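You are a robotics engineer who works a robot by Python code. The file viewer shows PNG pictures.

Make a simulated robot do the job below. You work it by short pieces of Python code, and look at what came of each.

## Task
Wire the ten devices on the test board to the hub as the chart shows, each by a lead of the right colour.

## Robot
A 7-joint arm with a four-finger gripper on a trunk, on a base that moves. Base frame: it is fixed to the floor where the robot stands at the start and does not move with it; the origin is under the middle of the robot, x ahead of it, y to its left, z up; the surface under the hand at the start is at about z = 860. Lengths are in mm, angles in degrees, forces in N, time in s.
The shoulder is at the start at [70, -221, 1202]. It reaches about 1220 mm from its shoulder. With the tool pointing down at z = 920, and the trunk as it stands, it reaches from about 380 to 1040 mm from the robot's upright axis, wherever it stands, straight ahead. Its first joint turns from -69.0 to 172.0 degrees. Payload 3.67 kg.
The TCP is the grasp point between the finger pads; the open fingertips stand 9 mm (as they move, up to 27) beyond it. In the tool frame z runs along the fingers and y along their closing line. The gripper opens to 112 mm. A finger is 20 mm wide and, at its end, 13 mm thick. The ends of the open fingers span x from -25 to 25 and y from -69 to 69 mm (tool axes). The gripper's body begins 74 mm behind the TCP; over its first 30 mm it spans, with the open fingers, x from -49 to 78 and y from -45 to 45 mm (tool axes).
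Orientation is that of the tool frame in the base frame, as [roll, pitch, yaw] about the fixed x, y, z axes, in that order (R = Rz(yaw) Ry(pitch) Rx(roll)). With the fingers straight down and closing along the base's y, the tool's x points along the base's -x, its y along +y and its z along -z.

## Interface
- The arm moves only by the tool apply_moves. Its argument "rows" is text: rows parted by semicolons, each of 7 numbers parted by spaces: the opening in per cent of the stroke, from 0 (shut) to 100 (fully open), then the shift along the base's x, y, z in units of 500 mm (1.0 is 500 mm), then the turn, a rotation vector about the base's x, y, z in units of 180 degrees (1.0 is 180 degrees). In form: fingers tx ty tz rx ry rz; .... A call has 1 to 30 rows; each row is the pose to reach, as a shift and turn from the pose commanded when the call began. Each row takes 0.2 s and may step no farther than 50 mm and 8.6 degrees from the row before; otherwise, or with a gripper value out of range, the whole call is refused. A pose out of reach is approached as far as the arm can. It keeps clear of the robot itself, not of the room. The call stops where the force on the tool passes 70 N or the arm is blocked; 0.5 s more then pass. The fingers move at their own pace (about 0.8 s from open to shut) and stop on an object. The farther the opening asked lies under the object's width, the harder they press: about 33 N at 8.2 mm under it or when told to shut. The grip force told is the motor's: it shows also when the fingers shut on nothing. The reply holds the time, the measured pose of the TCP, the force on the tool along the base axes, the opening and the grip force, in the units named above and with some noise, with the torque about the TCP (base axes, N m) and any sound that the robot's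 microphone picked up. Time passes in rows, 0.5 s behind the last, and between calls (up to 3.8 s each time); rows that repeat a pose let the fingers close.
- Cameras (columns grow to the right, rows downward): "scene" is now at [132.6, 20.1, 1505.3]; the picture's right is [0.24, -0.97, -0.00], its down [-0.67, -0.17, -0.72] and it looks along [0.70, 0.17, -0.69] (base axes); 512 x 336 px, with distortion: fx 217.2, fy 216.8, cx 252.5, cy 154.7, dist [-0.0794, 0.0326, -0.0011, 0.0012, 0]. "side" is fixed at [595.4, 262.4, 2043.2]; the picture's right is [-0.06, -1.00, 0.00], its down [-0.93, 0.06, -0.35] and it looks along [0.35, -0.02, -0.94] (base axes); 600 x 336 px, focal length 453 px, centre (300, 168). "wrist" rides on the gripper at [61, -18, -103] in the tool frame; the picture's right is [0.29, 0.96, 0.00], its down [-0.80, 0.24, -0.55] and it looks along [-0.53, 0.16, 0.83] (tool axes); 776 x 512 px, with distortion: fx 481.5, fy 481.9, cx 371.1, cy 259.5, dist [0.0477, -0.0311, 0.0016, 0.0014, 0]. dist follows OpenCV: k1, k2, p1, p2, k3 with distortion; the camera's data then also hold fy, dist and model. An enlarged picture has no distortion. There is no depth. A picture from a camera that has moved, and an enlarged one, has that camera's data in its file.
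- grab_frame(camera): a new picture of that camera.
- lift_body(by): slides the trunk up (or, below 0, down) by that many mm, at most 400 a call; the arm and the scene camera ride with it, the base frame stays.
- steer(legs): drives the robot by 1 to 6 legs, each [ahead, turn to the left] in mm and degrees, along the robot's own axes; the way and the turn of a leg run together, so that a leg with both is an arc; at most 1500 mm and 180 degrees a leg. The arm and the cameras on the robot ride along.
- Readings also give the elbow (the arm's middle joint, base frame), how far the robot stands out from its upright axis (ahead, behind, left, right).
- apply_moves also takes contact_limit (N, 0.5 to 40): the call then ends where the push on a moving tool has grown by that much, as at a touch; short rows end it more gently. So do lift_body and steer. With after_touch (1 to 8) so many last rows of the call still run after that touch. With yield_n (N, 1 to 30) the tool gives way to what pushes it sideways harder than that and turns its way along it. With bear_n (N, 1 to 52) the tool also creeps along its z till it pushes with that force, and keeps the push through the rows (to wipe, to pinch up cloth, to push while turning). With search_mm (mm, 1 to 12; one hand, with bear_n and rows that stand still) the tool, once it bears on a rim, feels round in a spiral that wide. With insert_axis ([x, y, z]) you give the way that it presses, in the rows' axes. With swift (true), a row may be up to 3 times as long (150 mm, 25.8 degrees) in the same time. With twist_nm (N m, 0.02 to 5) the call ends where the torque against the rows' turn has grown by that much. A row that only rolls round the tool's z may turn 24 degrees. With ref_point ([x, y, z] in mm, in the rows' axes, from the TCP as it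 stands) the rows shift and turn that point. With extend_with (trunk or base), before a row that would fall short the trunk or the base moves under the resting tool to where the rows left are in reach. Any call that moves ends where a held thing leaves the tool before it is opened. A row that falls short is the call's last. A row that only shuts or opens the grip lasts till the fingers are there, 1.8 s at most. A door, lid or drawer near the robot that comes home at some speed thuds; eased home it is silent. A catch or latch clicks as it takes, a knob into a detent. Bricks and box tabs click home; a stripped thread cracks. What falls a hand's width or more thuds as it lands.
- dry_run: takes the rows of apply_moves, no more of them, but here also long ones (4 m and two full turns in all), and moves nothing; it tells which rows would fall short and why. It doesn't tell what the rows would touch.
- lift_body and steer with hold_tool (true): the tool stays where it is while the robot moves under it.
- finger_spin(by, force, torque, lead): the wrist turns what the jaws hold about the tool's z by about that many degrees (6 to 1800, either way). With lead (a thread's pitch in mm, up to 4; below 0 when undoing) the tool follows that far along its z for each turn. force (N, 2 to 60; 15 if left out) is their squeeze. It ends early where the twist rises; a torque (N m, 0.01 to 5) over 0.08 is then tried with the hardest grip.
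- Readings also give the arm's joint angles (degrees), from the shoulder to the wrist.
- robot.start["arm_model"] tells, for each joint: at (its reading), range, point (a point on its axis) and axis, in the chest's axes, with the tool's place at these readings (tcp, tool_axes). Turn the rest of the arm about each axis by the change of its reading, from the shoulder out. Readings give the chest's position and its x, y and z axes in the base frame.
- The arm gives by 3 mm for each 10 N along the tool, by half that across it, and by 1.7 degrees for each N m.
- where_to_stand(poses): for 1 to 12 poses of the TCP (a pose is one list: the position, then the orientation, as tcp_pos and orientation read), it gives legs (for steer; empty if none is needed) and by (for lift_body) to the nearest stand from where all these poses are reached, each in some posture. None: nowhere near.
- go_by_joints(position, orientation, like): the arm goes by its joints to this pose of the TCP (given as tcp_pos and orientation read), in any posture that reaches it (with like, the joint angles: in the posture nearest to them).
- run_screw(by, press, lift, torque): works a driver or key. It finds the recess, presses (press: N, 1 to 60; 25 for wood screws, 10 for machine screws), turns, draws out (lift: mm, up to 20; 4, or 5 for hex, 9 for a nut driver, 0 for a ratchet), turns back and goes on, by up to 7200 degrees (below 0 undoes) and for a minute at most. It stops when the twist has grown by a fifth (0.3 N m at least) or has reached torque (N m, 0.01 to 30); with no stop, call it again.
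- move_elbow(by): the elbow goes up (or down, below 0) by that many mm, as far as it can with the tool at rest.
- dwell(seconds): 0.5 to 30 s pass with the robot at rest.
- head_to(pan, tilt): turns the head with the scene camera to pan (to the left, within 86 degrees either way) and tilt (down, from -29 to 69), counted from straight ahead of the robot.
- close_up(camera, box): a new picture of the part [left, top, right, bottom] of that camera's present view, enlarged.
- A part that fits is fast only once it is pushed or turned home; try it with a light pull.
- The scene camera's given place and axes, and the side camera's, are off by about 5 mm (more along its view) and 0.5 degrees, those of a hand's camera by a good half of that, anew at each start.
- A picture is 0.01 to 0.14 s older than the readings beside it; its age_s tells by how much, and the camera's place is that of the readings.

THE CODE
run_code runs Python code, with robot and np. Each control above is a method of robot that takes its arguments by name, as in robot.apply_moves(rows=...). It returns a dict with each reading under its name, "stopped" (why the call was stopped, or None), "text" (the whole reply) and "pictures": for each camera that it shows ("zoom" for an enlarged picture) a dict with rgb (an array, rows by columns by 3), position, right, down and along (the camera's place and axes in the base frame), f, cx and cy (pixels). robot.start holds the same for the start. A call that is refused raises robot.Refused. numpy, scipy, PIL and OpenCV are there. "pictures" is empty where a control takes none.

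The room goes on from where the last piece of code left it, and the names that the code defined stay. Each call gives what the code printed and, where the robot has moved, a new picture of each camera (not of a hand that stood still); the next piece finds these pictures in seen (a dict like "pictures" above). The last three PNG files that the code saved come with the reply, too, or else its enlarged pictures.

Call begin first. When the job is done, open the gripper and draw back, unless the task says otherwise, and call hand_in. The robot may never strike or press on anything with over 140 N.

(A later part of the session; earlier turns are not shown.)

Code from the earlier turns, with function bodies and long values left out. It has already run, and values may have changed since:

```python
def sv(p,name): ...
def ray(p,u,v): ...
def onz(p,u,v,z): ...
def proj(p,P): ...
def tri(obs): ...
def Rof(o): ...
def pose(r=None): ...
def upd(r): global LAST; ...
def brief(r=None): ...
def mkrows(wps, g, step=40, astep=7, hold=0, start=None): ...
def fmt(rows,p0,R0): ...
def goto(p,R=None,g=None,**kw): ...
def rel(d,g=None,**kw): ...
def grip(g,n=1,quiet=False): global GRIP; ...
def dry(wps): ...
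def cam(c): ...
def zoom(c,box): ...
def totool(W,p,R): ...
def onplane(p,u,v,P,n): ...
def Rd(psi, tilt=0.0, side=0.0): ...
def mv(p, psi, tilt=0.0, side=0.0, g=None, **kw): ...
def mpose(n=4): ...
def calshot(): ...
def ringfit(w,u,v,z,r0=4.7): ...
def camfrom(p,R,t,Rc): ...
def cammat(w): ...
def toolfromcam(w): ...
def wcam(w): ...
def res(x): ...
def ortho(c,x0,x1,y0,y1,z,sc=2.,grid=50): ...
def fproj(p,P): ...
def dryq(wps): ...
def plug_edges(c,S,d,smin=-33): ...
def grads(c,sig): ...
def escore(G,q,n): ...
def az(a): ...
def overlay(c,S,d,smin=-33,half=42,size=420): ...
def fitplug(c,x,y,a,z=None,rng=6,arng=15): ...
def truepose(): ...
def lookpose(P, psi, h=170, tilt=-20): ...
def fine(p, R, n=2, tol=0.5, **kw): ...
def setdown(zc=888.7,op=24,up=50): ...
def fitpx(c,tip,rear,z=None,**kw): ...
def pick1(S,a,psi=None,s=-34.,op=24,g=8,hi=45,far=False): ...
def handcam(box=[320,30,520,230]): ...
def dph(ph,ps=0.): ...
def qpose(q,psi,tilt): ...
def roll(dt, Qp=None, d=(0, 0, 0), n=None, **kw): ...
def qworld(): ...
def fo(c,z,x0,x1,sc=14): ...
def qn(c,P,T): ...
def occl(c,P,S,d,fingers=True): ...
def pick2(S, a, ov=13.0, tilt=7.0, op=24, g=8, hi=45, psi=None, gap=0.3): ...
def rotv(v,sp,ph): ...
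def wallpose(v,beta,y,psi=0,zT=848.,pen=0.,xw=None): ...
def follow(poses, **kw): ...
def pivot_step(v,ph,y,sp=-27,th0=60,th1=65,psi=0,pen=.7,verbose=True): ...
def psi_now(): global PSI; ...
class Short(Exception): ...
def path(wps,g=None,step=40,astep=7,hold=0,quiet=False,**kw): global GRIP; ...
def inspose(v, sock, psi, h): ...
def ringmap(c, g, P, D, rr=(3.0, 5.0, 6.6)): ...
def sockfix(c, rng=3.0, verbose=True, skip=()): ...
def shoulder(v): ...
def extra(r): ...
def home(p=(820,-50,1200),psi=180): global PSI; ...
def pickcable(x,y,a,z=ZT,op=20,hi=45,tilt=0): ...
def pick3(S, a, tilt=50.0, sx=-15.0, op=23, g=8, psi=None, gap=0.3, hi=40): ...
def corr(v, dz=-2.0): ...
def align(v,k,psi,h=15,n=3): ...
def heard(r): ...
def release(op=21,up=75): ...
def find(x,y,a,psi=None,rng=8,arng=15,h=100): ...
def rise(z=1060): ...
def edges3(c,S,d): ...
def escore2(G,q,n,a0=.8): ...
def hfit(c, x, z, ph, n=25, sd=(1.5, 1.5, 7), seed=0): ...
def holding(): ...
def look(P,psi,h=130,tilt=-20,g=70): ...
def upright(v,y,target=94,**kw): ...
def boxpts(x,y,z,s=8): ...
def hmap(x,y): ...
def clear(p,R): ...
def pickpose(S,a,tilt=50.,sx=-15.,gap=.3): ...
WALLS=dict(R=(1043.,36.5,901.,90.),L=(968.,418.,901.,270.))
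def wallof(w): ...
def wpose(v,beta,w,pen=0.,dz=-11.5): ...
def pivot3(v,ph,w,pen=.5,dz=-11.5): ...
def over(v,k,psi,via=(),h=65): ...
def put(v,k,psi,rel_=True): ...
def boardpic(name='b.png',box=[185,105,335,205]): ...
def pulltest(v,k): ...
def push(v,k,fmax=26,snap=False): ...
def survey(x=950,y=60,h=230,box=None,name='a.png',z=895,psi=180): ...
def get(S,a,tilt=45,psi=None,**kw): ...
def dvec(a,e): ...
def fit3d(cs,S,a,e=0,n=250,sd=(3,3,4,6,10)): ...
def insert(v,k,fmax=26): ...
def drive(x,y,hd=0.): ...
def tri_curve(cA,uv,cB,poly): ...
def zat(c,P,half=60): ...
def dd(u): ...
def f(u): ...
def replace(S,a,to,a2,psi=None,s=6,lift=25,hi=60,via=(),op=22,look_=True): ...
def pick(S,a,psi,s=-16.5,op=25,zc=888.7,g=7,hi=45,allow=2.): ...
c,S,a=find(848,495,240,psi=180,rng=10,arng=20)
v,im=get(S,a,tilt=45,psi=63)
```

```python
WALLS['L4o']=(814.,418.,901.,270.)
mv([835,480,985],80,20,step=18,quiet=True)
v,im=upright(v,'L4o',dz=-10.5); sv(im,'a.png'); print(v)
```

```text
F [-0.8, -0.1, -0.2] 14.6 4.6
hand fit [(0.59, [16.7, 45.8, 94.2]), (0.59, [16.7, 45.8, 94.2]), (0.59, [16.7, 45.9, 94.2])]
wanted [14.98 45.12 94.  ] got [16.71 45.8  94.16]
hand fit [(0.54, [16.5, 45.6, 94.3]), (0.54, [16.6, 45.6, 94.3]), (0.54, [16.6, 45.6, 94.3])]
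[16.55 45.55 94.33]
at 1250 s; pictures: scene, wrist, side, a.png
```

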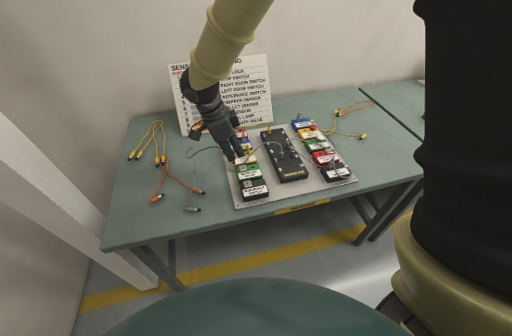

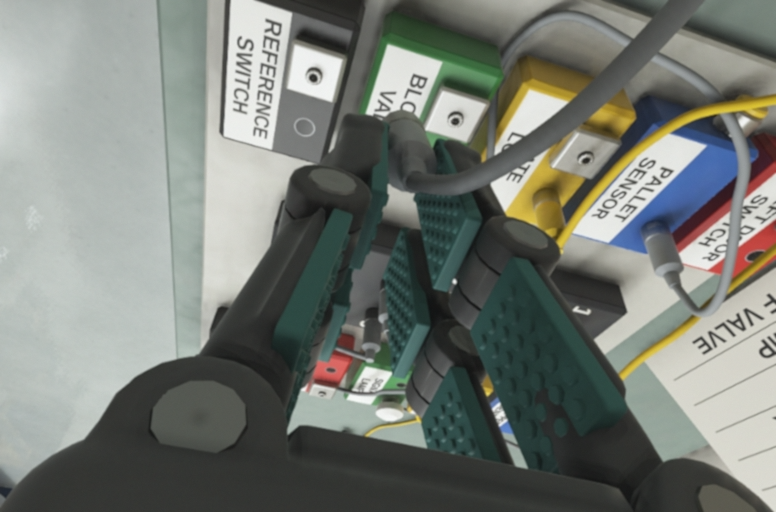

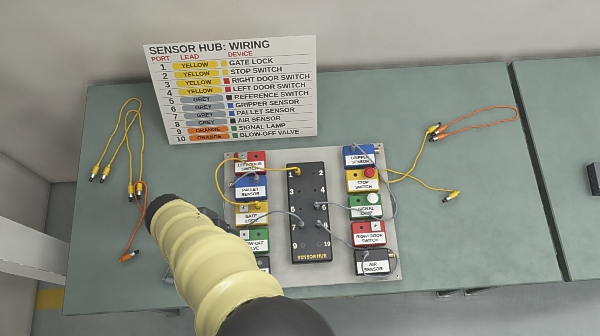

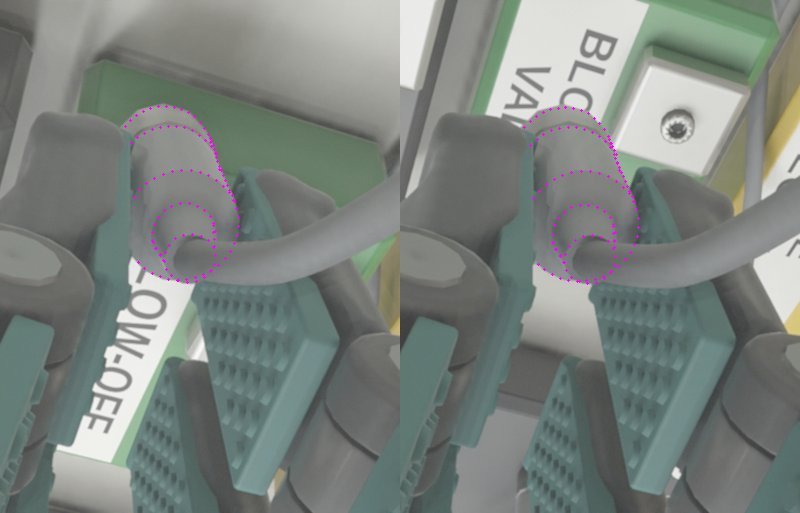

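```python
v,im=over(v,'L5',90); print(v)
ok=put(v,'L5',90)
if ok:
    rise(1060); c=survey(830,560,h=230,box=(680,1060,380,760),z=866,name='a.png')
```

```text
clear {'fing': (21.6, [753.0, 333.0, 923.0]), 'body': (112.6, [771.0, 382.0, 1025.0])}
hand fit [(0.51, [16.7, 45.9, 94.1]), (0.51, [16.7, 45.9, 94.1]), (0.51, [16.7, 45.9, 94.1])]
[16.67 45.93 94.14]
{'h3': ([2.6, -1.3], 33), 'L4': ([2.6, -0.4], 38)}
align err [ 0.69 -0.29 -1.06] tilt err [ 0.16 -0.32 -0.03]
t 1258.8 p [778.1, 338.5, 951.1] psi 90 F [-0.3, 2.0, -1.0] w 14.1 gf 33.1 stopped in row 8: the force on the tool changed by as much as was aske []
first stop [0.61 0.69 7.66] [-0.3, 2.0, -1.0] []
push [1.2, 3.1, 4.5, 6.7, 8.7, 10.6, (7.5, 'heard: snap'), 8.8, 11.3, 15.5] [-2.6, -2.7, 15.5] [0.25 0.47 1.  ]
pull [2.0, -0.3, -2.1, -6.1] [ 0.17 -0.28 -0.49]
L5 seated
at 1277 s; pictures: scene, wrist, side, a.png
```

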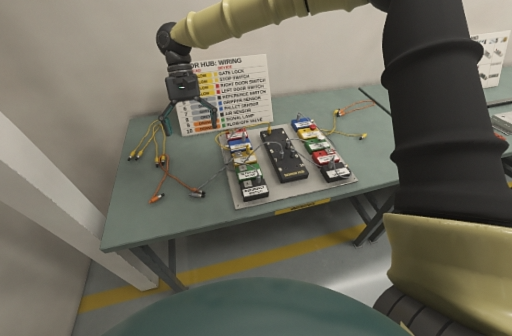

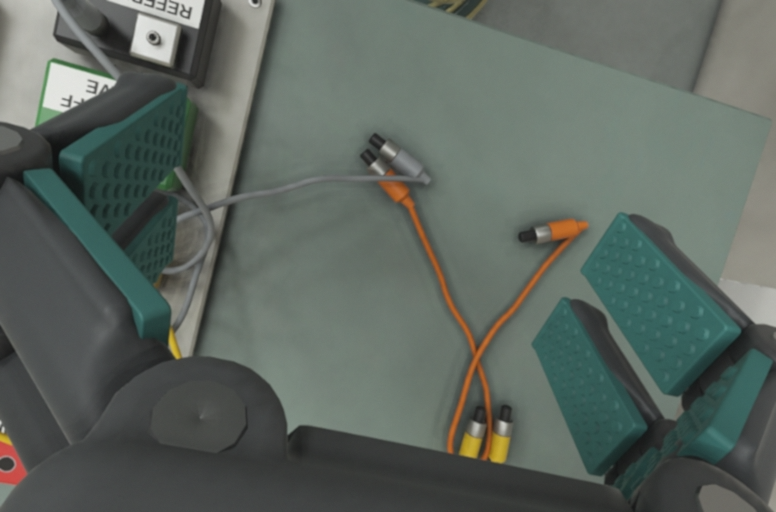

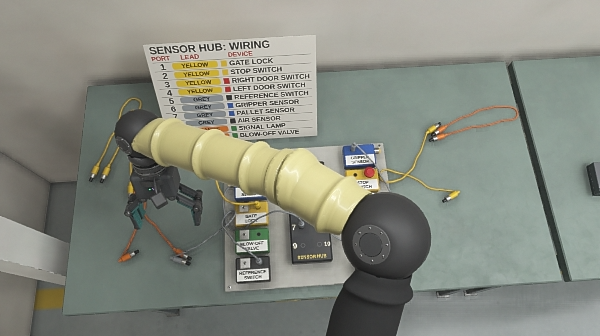

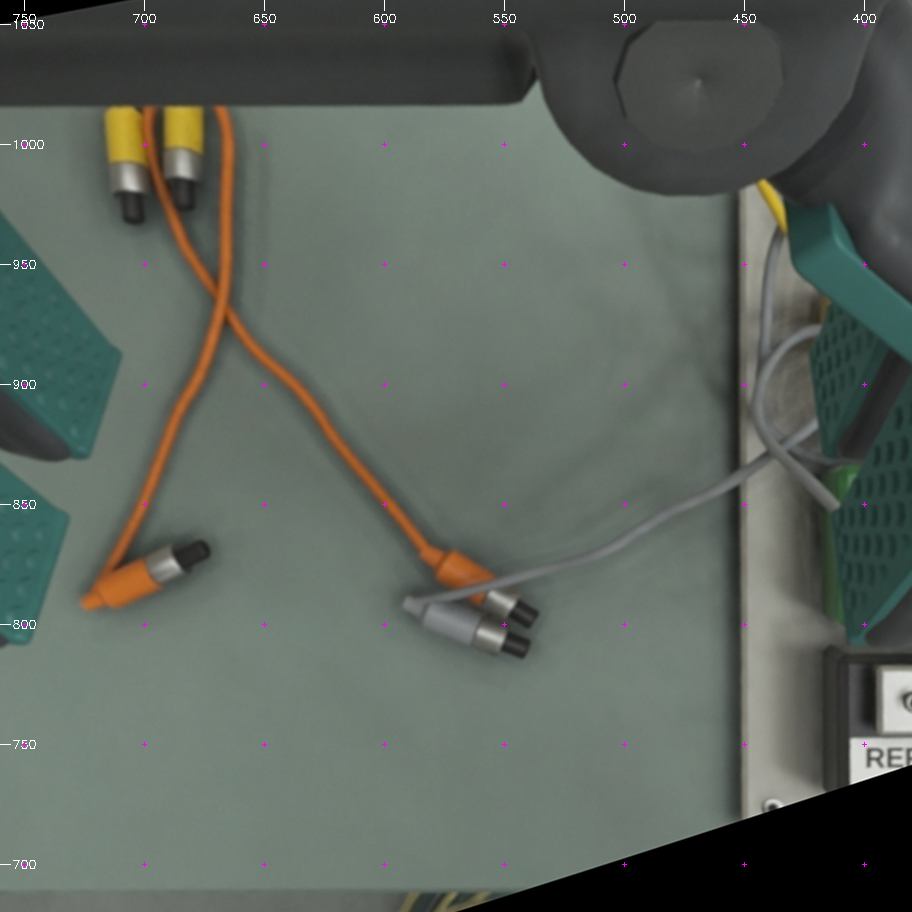

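```python
c,S,a=find(792,550,250,psi=180,rng=10,arng=20)
SOb,aOb,sc=fitplug(c,808,548,238,rng=8,arng=20); print(SOb,aOb,sc)
sv(ortho(c,740,890,470,640,868,4,grid=25),'a.png')
boardpic('b.png',box=[170,115,310,215])
```

```text
plug [792.74 551.15 867.2 ] 248.5 1.16
[806.75 547.52 867.2 ] 237.2779997357378 1.430099951902001
at 1279 s; pictures: scene, wrist, side, a.png, b.png
```

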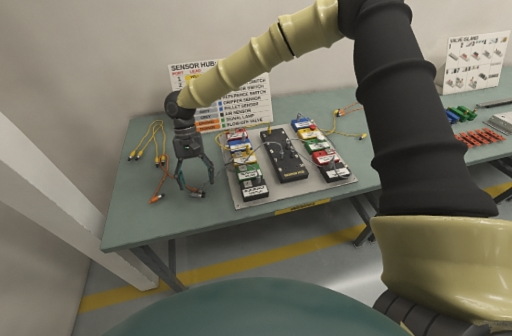

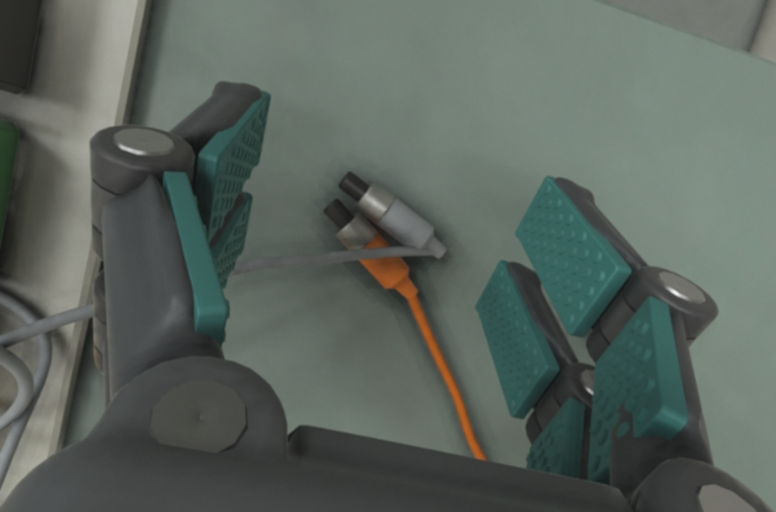

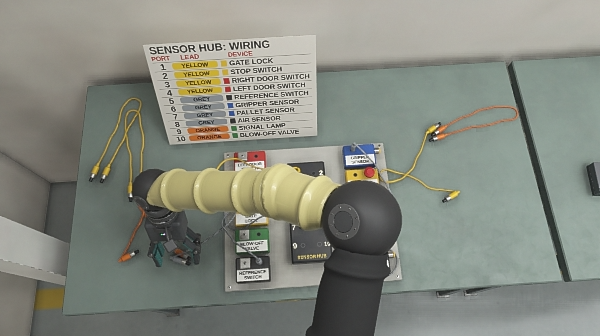

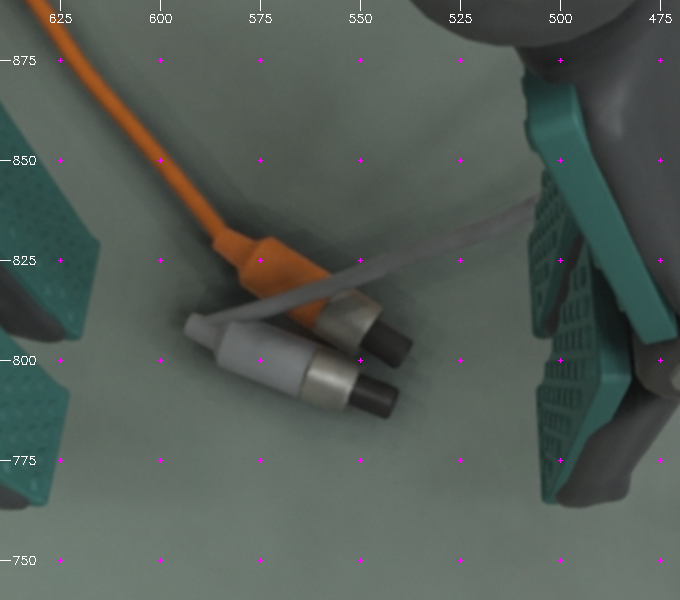

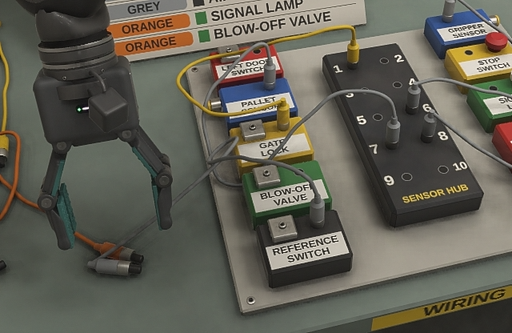

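```python
rise(990)
pickcable(852,601,229)
rel([0,0,4],step=4,quiet=True)
mv([892,648,892],232,step=10,quiet=True)
mv([915,655,892],280,step=10,quiet=True)
rel([0,0,-3],step=3,quiet=True); grip(20,2,True); rel([0,0,50],step=15,quiet=True); rise(1020)
c=survey(880,600,h=230,box=(720,1090,440,800),z=866,name='a.png')
```

```text
t 1284.6 p [853.9, 600.2, 886.7] psi 229 F [0.0, 0.4, 0.5] w 22.2 gf 0.1 stopped in row 6: the force on the tool changed by as much as was aske []
t 1285.6 p [854.1, 600.0, 886.7] o [-179.8, 0.2, -131.3] F [0.7, 0.0, 0.9] T [0.01, -0.04, -0.03] w 4.0 gf 33.9 stop None
at 1298 s; pictures: scene, wrist, side, a.png
```

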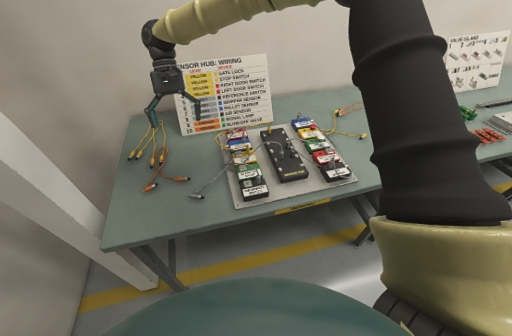

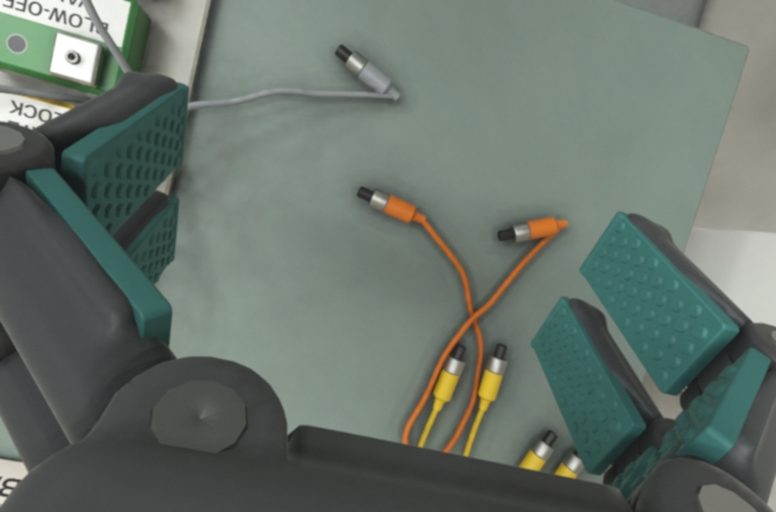

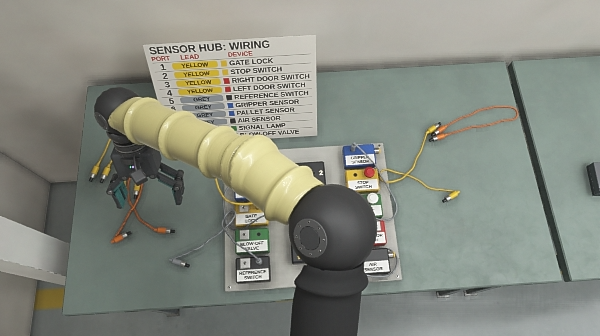

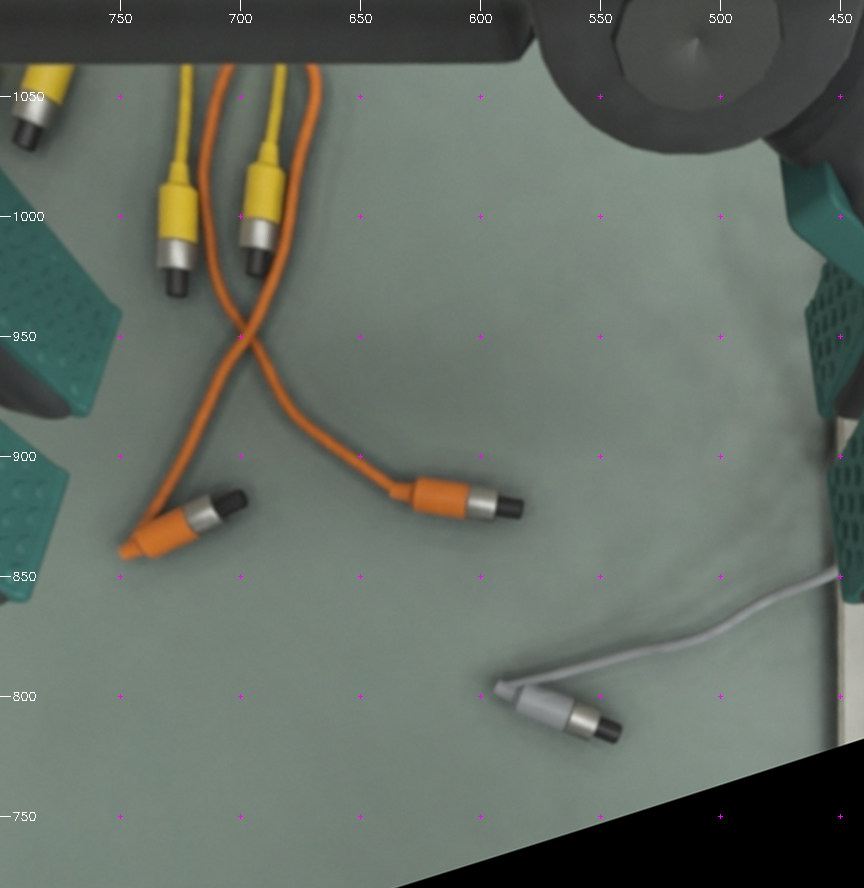

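```python
c,S,a=find(787,551,248,psi=180,rng=8,arng=15)
rear=S-44*az(a)
via=[tuple(np.r_[(rear+[0,d,0]+56*az(h))[:2],910])+(h,) for h,d in ((210,5),(170,10),(130,15))]
c,S,a=replace(S,a,(778,655),98,s=12,lift=22,op=20,via=via)
sv(ortho(c,700,900,500,740,868,3,grid=25),'a.png')
```

```text
plug [789.16 552.49 867.2 ] 248.6 1.35
t 1309.4 p [787.7, 542.2, 889.6] o [179.9, 0.5, -111.3] F [0.2, 0.5, 3.2] T [0.14, -0.06, -0.01] w 15.0 gf 19.4 stop None
plug [777.2  653.97 867.2 ] 101.4 1.25
at 1330 s; pictures: scene, wrist, side, a.png
```

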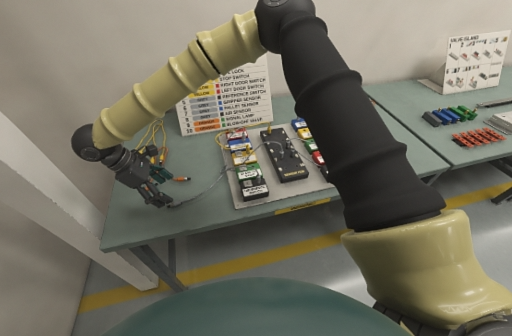

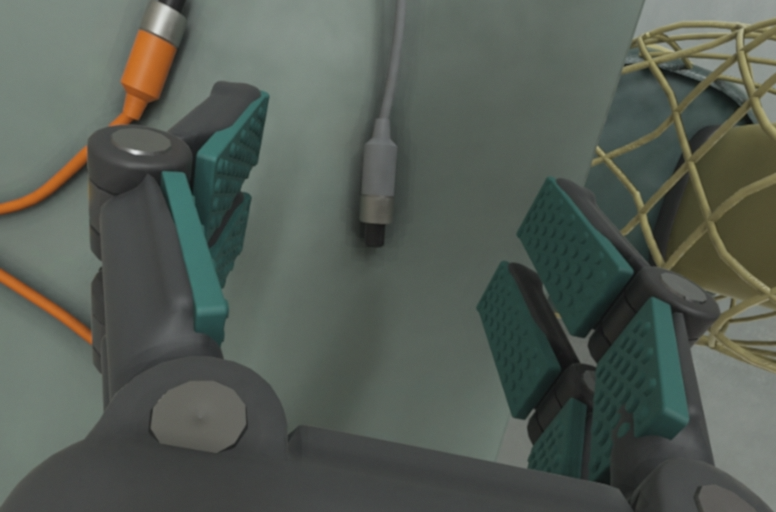

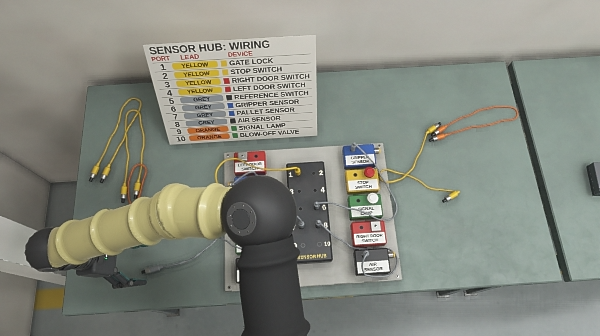

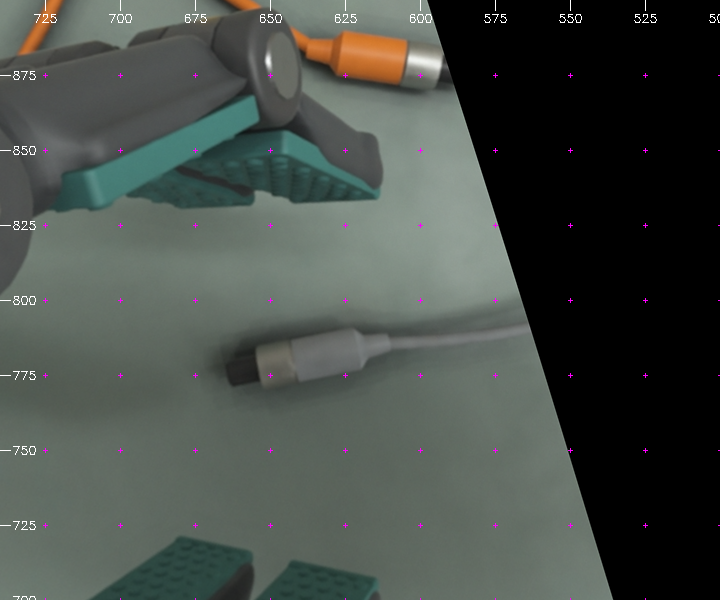

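```python
v,im=get(S,a,tilt=45)
mv([750,600,985],250,25,step=18,quiet=True)
mv([700,545,975],180,0,step=18,quiet=True)
v,im=upright(v,540); sv(im,'a.png'); print(v)
```

```text
{'fing': (3.7, [806.0, 634.0, 864.0]), 'body': (31.3, [857.0, 508.0, 891.0])}
at grip [ 1.26 -0.22  0.45] True shoulder in hand [ 4.36  0.63 38.26]
t 1338.6 p [782.5, 630.9, 896.5] o [-180.0, 45.0, -78.5] F [0.6, -1.0, 0.2] T [-0.04, -0.01, 0.0] w 14.8 gf 20.0 stop None
hand fit [(0.52, [1.8, 38.6, 137.4]), (0.52, [1.8, 38.5, 137.4]), (0.52, [1.8, 38.6, 137.4])]
expected [  4.36  38.26 135.  ] fit [  1.82  38.57 137.41]
F [-0.2, 0.5, 1.2] 14.8 4.9
hand fit [(0.52, [17.4, 44.3, 88.7]), (0.52, [17.4, 44.3, 88.7]), (0.52, [17.4, 44.3, 88.7])]
wanted [14.69 44.76 94.  ] got [17.4  44.35 88.71]
hand fit [(0.56, [17.8, 44.1, 88.3]), (0.56, [17.8, 44.2, 88.3]), (0.56, [17.8, 44.2, 88.2])]
[17.77 44.12 88.28]
at 1356 s; pictures: scene, wrist, side, a.png
```

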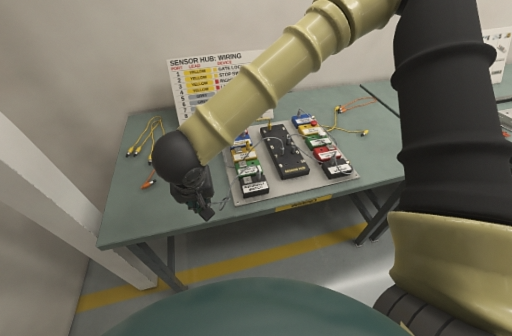

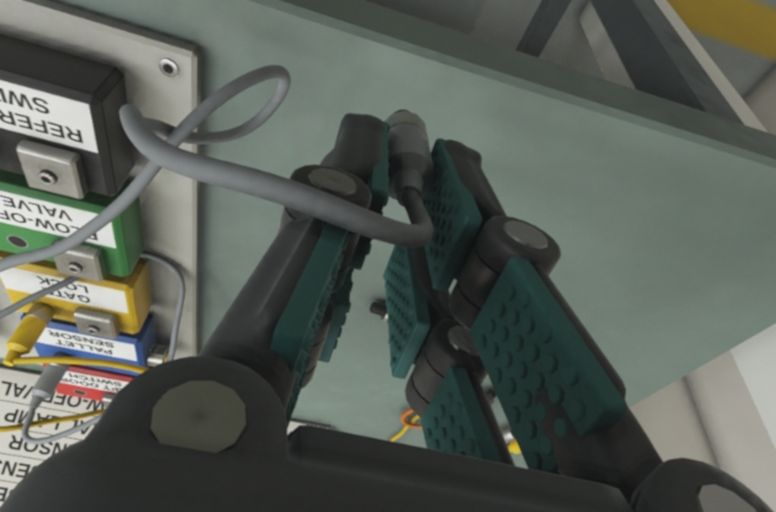

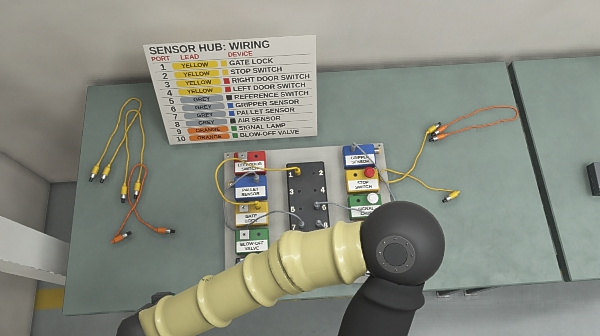

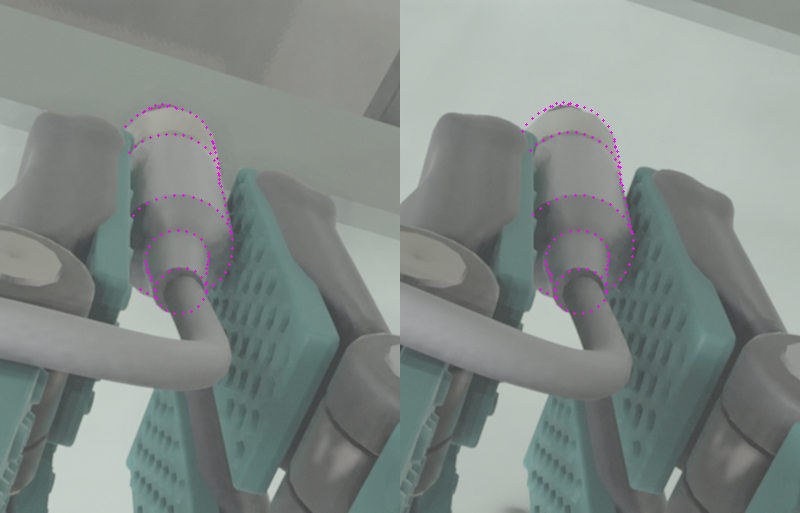

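```python
mv([715,520,1050],190,0,step=20,quiet=True)
v,im=over(v,'h5',270,via=[(740,380,1080,230),(860,270,1070,270)],h=75); print(v)
boardpic('b.png',box=[185,105,335,205])
```

```text
clear {'fing': (22.0, [935.0, 240.0, 923.0]), 'body': (73.7, [910.0, 198.0, 1020.0])}
hand fit [(0.48, [18.5, 45.3, 86.3]), (0.48, [18.5, 45.3, 86.3]), (0.48, [18.5, 45.4, 86.3])]
[18.54 45.31 86.29]
at 1363 s; pictures: scene, wrist, side, b.png
```

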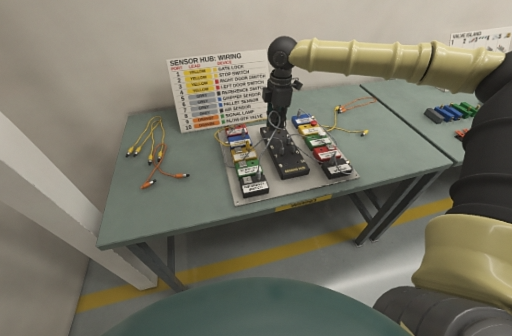

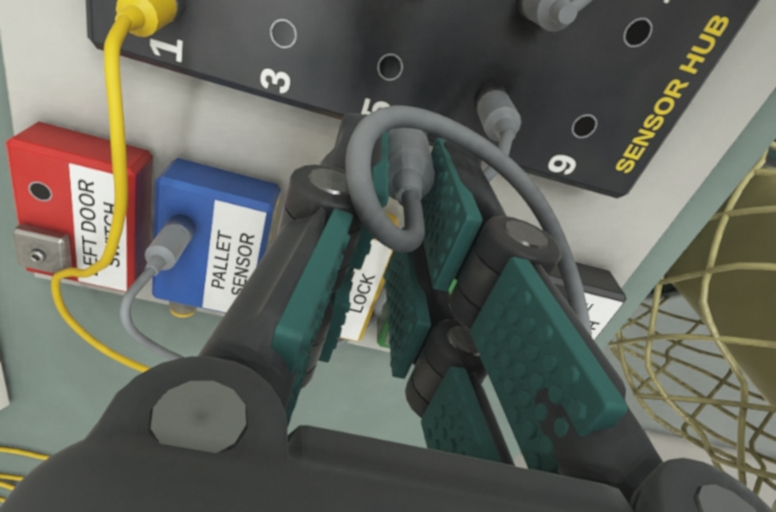

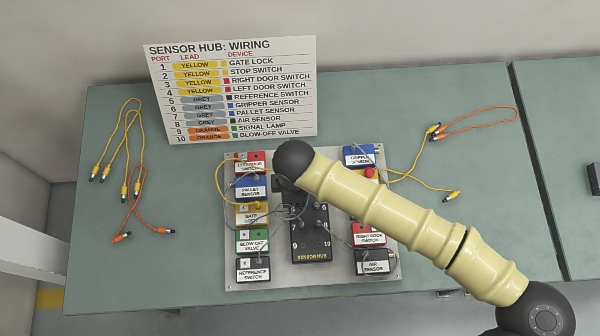

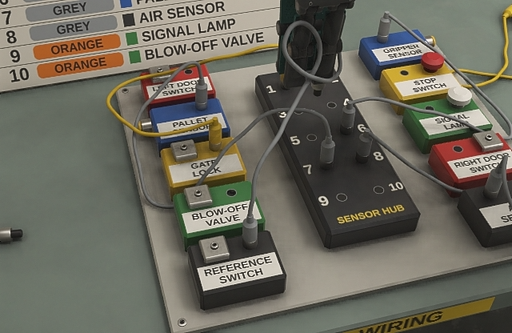

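```python
v=np.array([18.1,44.7,87.3])
ok=put(v,'h5',270)
if ok: rise(1130); boardpic('b.png')
```

```text
{'h3': ([-0.6, -0.6], 59), 'h9': ([-0.4, -0.6], 56), 'h10': ([-0.6, -0.6], 50)}
align err [-0.34 -0.05 -0.73] tilt err [ 0.12 -0.1   0.32]
t 1368.8 p [911.6, 265.3, 950.5] psi 270 F [1.3, -2.6, -0.1] w 14.6 gf 33.4 stopped in row 10: the force on the tool changed by as much as was ask []
first stop [-0.03  0.64  5.86] [1.3, -2.6, -0.1] []
push [0.8, 2.4, 6.0, 6.9, 8.8, 10.2, 11.5, (8.5, 'heard: snap'), 10.7, 12.2, 14.7, 19.2] [-0.1, -2.4, 19.2] [ 0.78 -0.03  0.61]
pull [3.2, 2.0, 2.2, -3.5] [ 0.28  0.64 -0.79]
h5 seated
at 1389 s; pictures: scene, wrist, side, b.png
```

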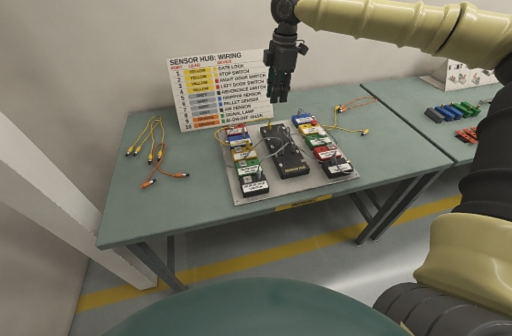

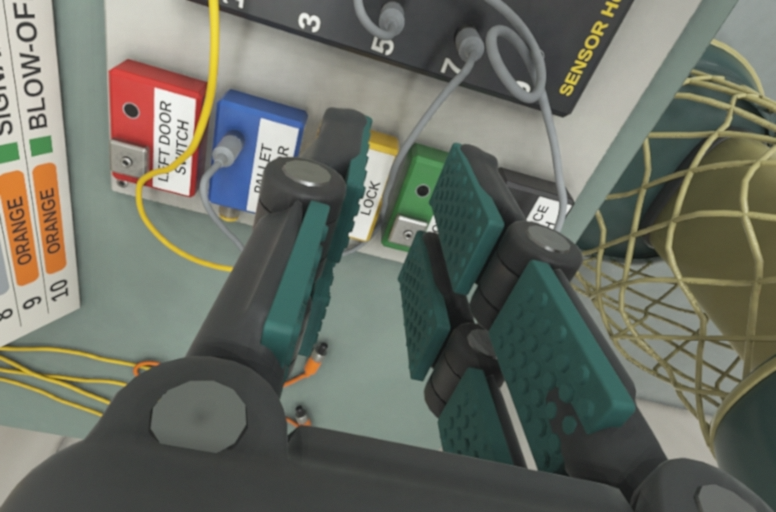

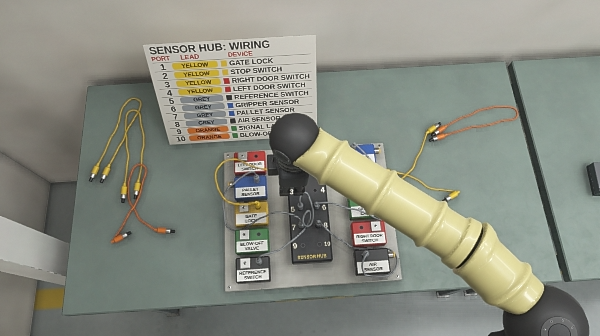

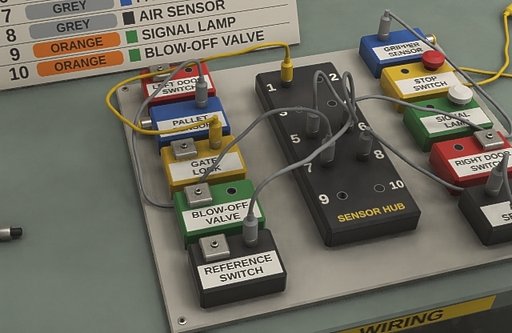

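```python
c=survey(880,250,h=300,box=(700,1110,0,480),z=901,name='a.png')
z1=zoom('side',[205,135,415,300]); sv(z1 if isinstance(z1,np.ndarray) else z1['rgb'],'b.png')
```

```text
at 1393 s; pictures: scene, wrist, side, a.png, b.png
```

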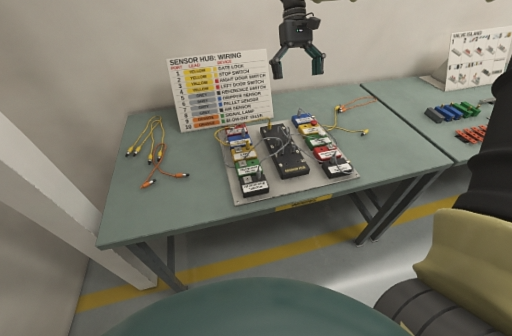

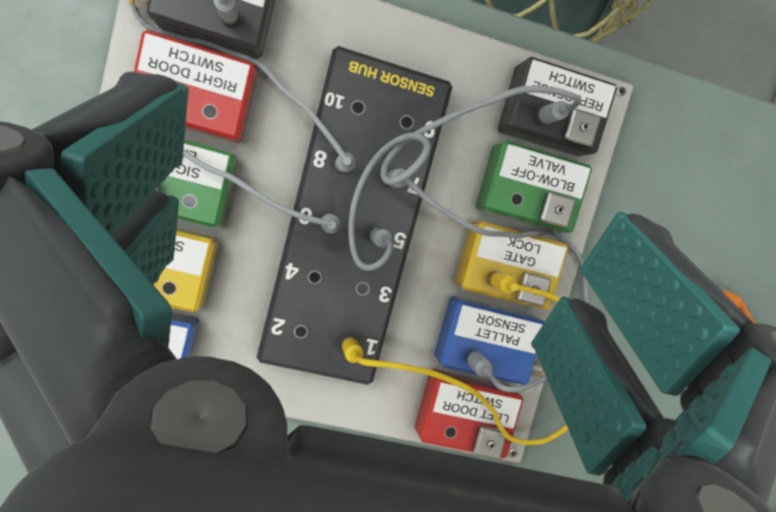

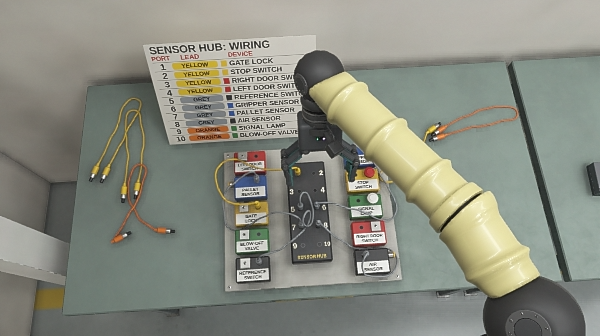

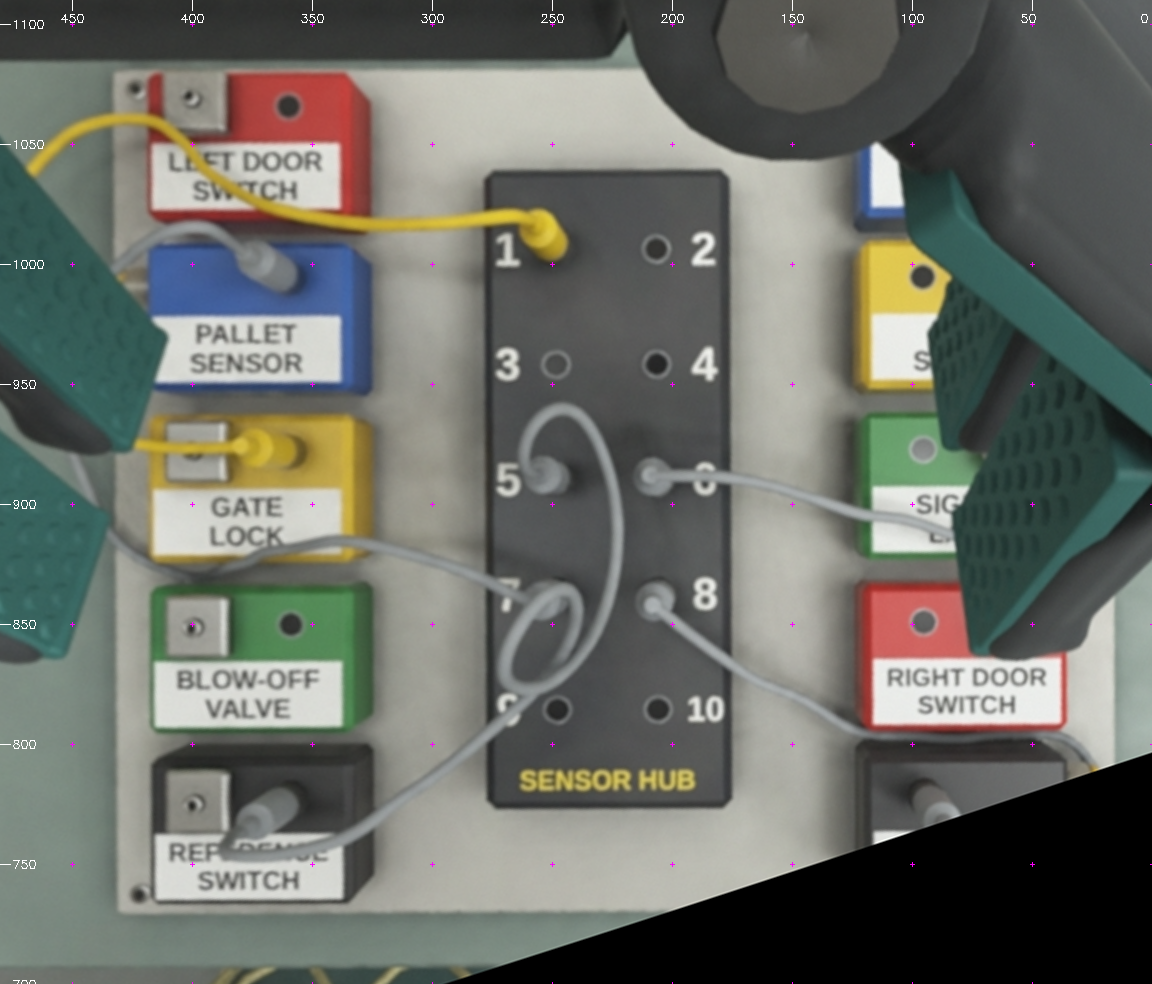

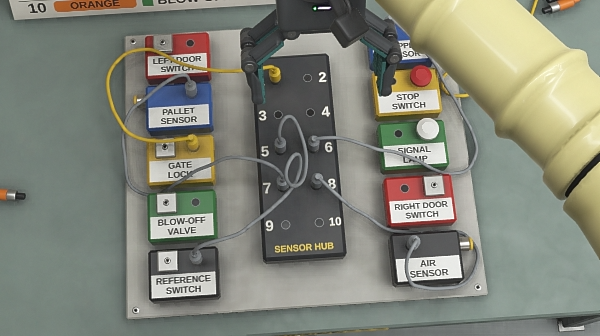

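```python
mv([900,560,1120],180,-15,quiet=True)
c,S,a=find(878,592,263,psi=180,rng=8,arng=15)
v,im=get(S,a,tilt=45)
mv([850,500,985],85,20,step=18,quiet=True)
v,im=upright(v,'L4o',dz=-10.5); sv(im,'a.png'); print(v)
```

```text
plug [878.13 593.15 867.2 ] 261.5 2.05
{'fing': (3.7, [858.0, 622.0, 864.0]), 'body': (31.3, [853.0, 758.0, 891.0])}
at grip [-1.23 -0.29  1.03] True shoulder in hand [ 5.27  0.85 38.04]
t 1409.6 p [881.2, 618.2, 897.4] o [-179.6, 44.7, 81.5] F [-0.2, -0.7, 0.8] T [0.0, 0.03, 0.01] w 14.6 gf 19.7 stop None
hand fit [(0.65, [3.8, 38.0, 135.2]), (0.65, [3.8, 38.0, 135.1]), (0.65, [3.8, 38.0, 135.1])]
expected [  5.27  38.04 135.  ] fit [  3.82  38.02 135.15]
F [-0.2, 1.2, -0.2] 14.2 5.3
hand fit [(0.6, [15.4, 44.1, 95.7]), (0.6, [15.4, 44.1, 95.7]), (0.6, [15.5, 44.1, 95.7])]
wanted [15.16 43.2  94.  ] got [15.44 44.12 95.71]
hand fit [(0.53, [15.4, 43.7, 96.0]), (0.53, [15.4, 43.8, 96.0]), (0.53, [15.4, 43.8, 96.0])]
[15.41 43.72 95.97]
at 1425 s; pictures: scene, wrist, side, a.png
```

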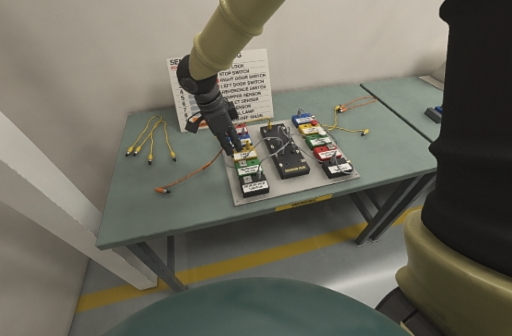

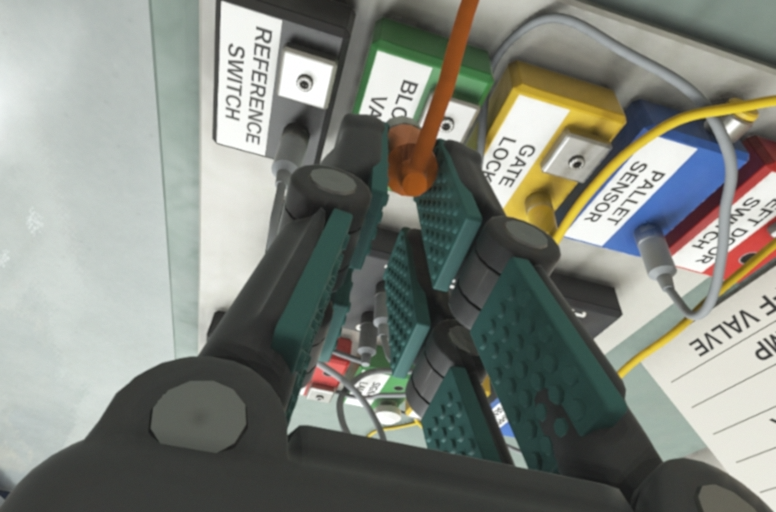

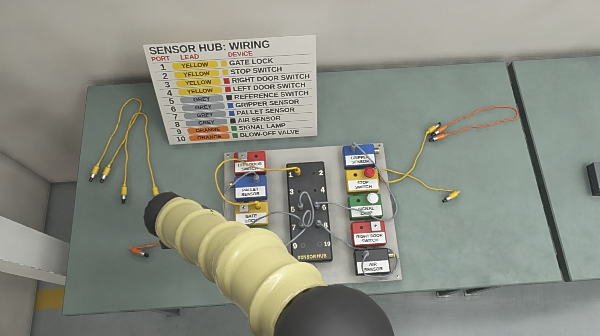

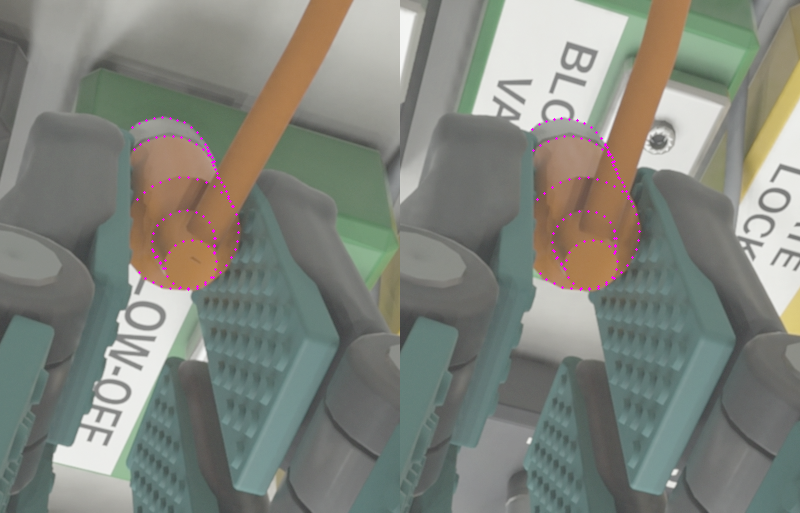

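```python
v,im=over(v,'L4',90); print(v)
ok=put(v,'L4',90)
if ok:
    rise(1080); c=survey(850,580,h=230,box=(690,1070,400,790),z=866,name='a.png')
```

```text
clear {'fing': (19.2, [825.0, 335.0, 920.0]), 'body': (112.3, [805.0, 282.0, 1013.0])}
hand fit [(0.56, [15.7, 43.5, 95.8]), (0.56, [15.7, 43.5, 95.8]), (0.56, [15.7, 43.5, 95.8])]
[15.69 43.49 95.83]
{}
align err [-0.42 -1.78 -0.6 ] tilt err [ 0.27  0.09 -0.09]
t 1434.3 p [849.7, 337.6, 947.5] psi 90 F [-0.8, 1.5, -2.1] w 14.2 gf 31.7 stopped in row 9: the force on the tool changed by as much as was aske []
first stop [0.83 0.12 7.38] [-0.8, 1.5, -2.1] []
push [-0.1, 3.1, 4.3, 6.7, 9.5, 11.4, 12.4, (9.0, 'heard: snap'), 12.4, 18.5] [-1.7, -1.2, 18.5] [-0.04 -0.97  0.59]
pull [-0.2, -2.0, -5.7] [ 1.46 -0.78  1.31]
L4 seated
at 1452 s; pictures: scene, wrist, side, a.png
```

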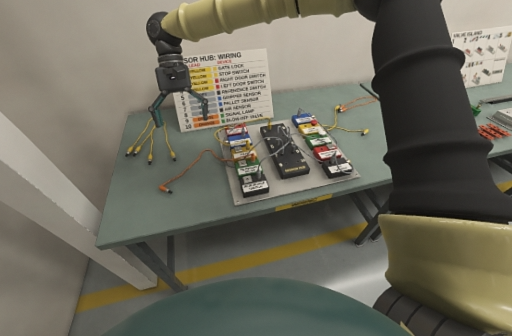

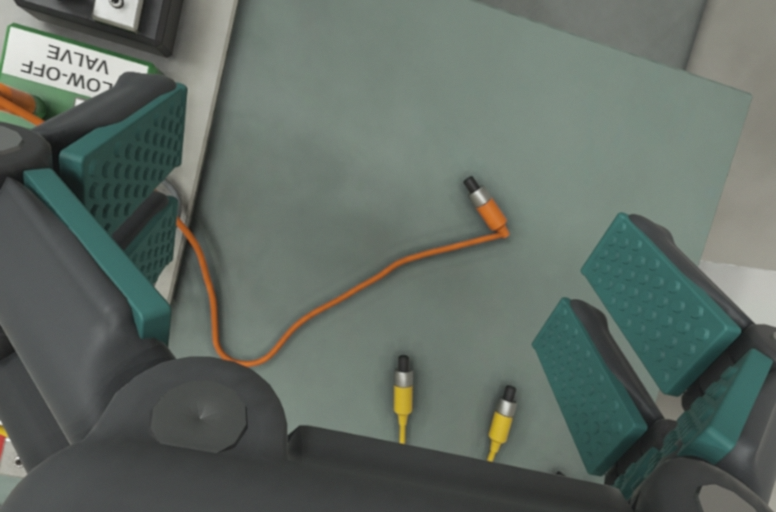

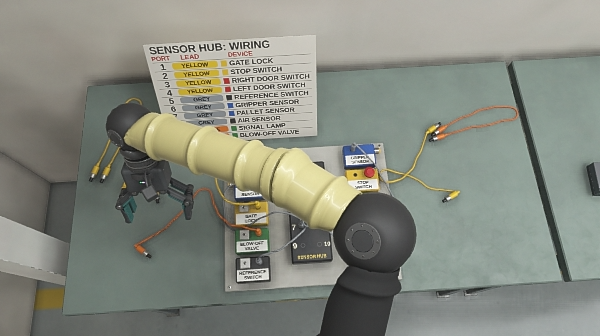

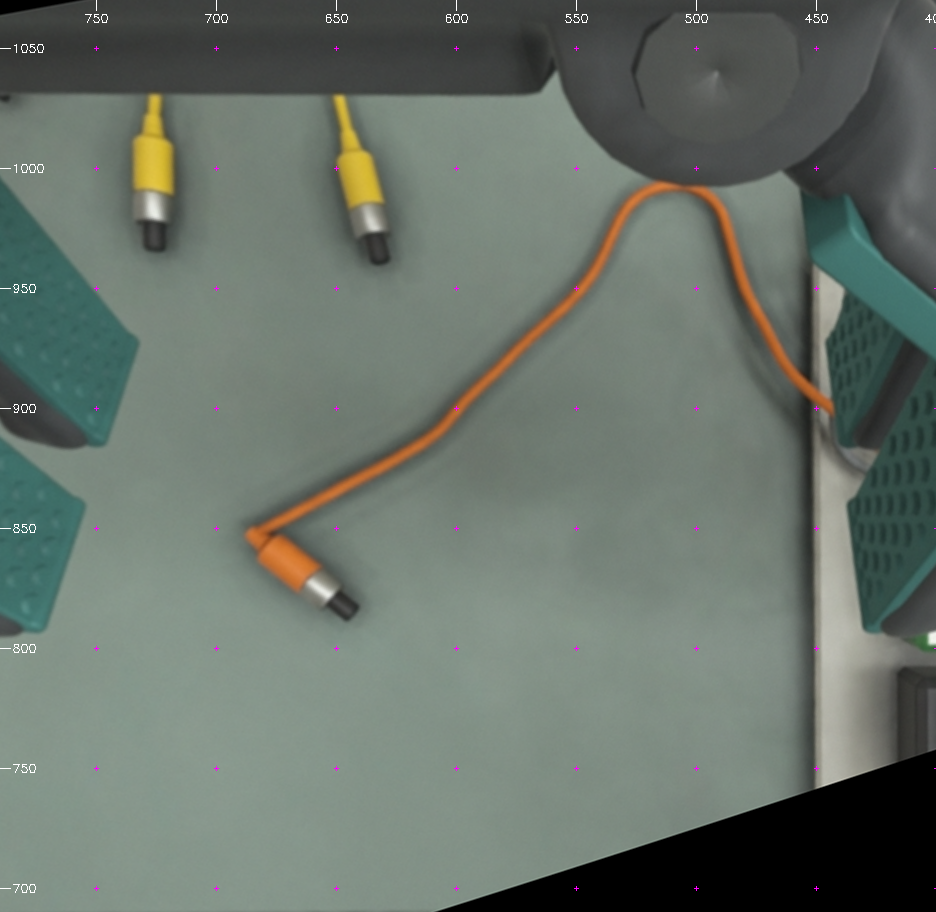

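```python
c,S,a=find(820,650,232,psi=180,rng=8,arng=15)
rear=S-44*az(a)
via=[tuple(np.r_[(rear+[-d,-d,0]+54*az(h))[:2],910])+(h,) for h,d in ((200,10),(165,22),(130,35))]
replace(S,a,(790,680),102,s=10,lift=22,op=21,via=via,look_=False)
c,S,a=find(790,680,102,psi=180,rng=9,arng=25)
sv(ortho(c,700,900,520,760,868,3,grid=25),'a.png')
```

```text
plug [820.69 650.69 867.2 ] 231.4 2.17
t 1462.3 p [815.7, 643.5, 889.2] o [-179.8, 0.0, -128.9] F [0.6, -0.5, 0.1] T [0.01, -0.03, -0.04] w 14.4 gf 20.0 stop None
plug [789.32 680.49 867.2 ] 102.8 2.18
at 1478 s; pictures: scene, wrist, side, a.png
```

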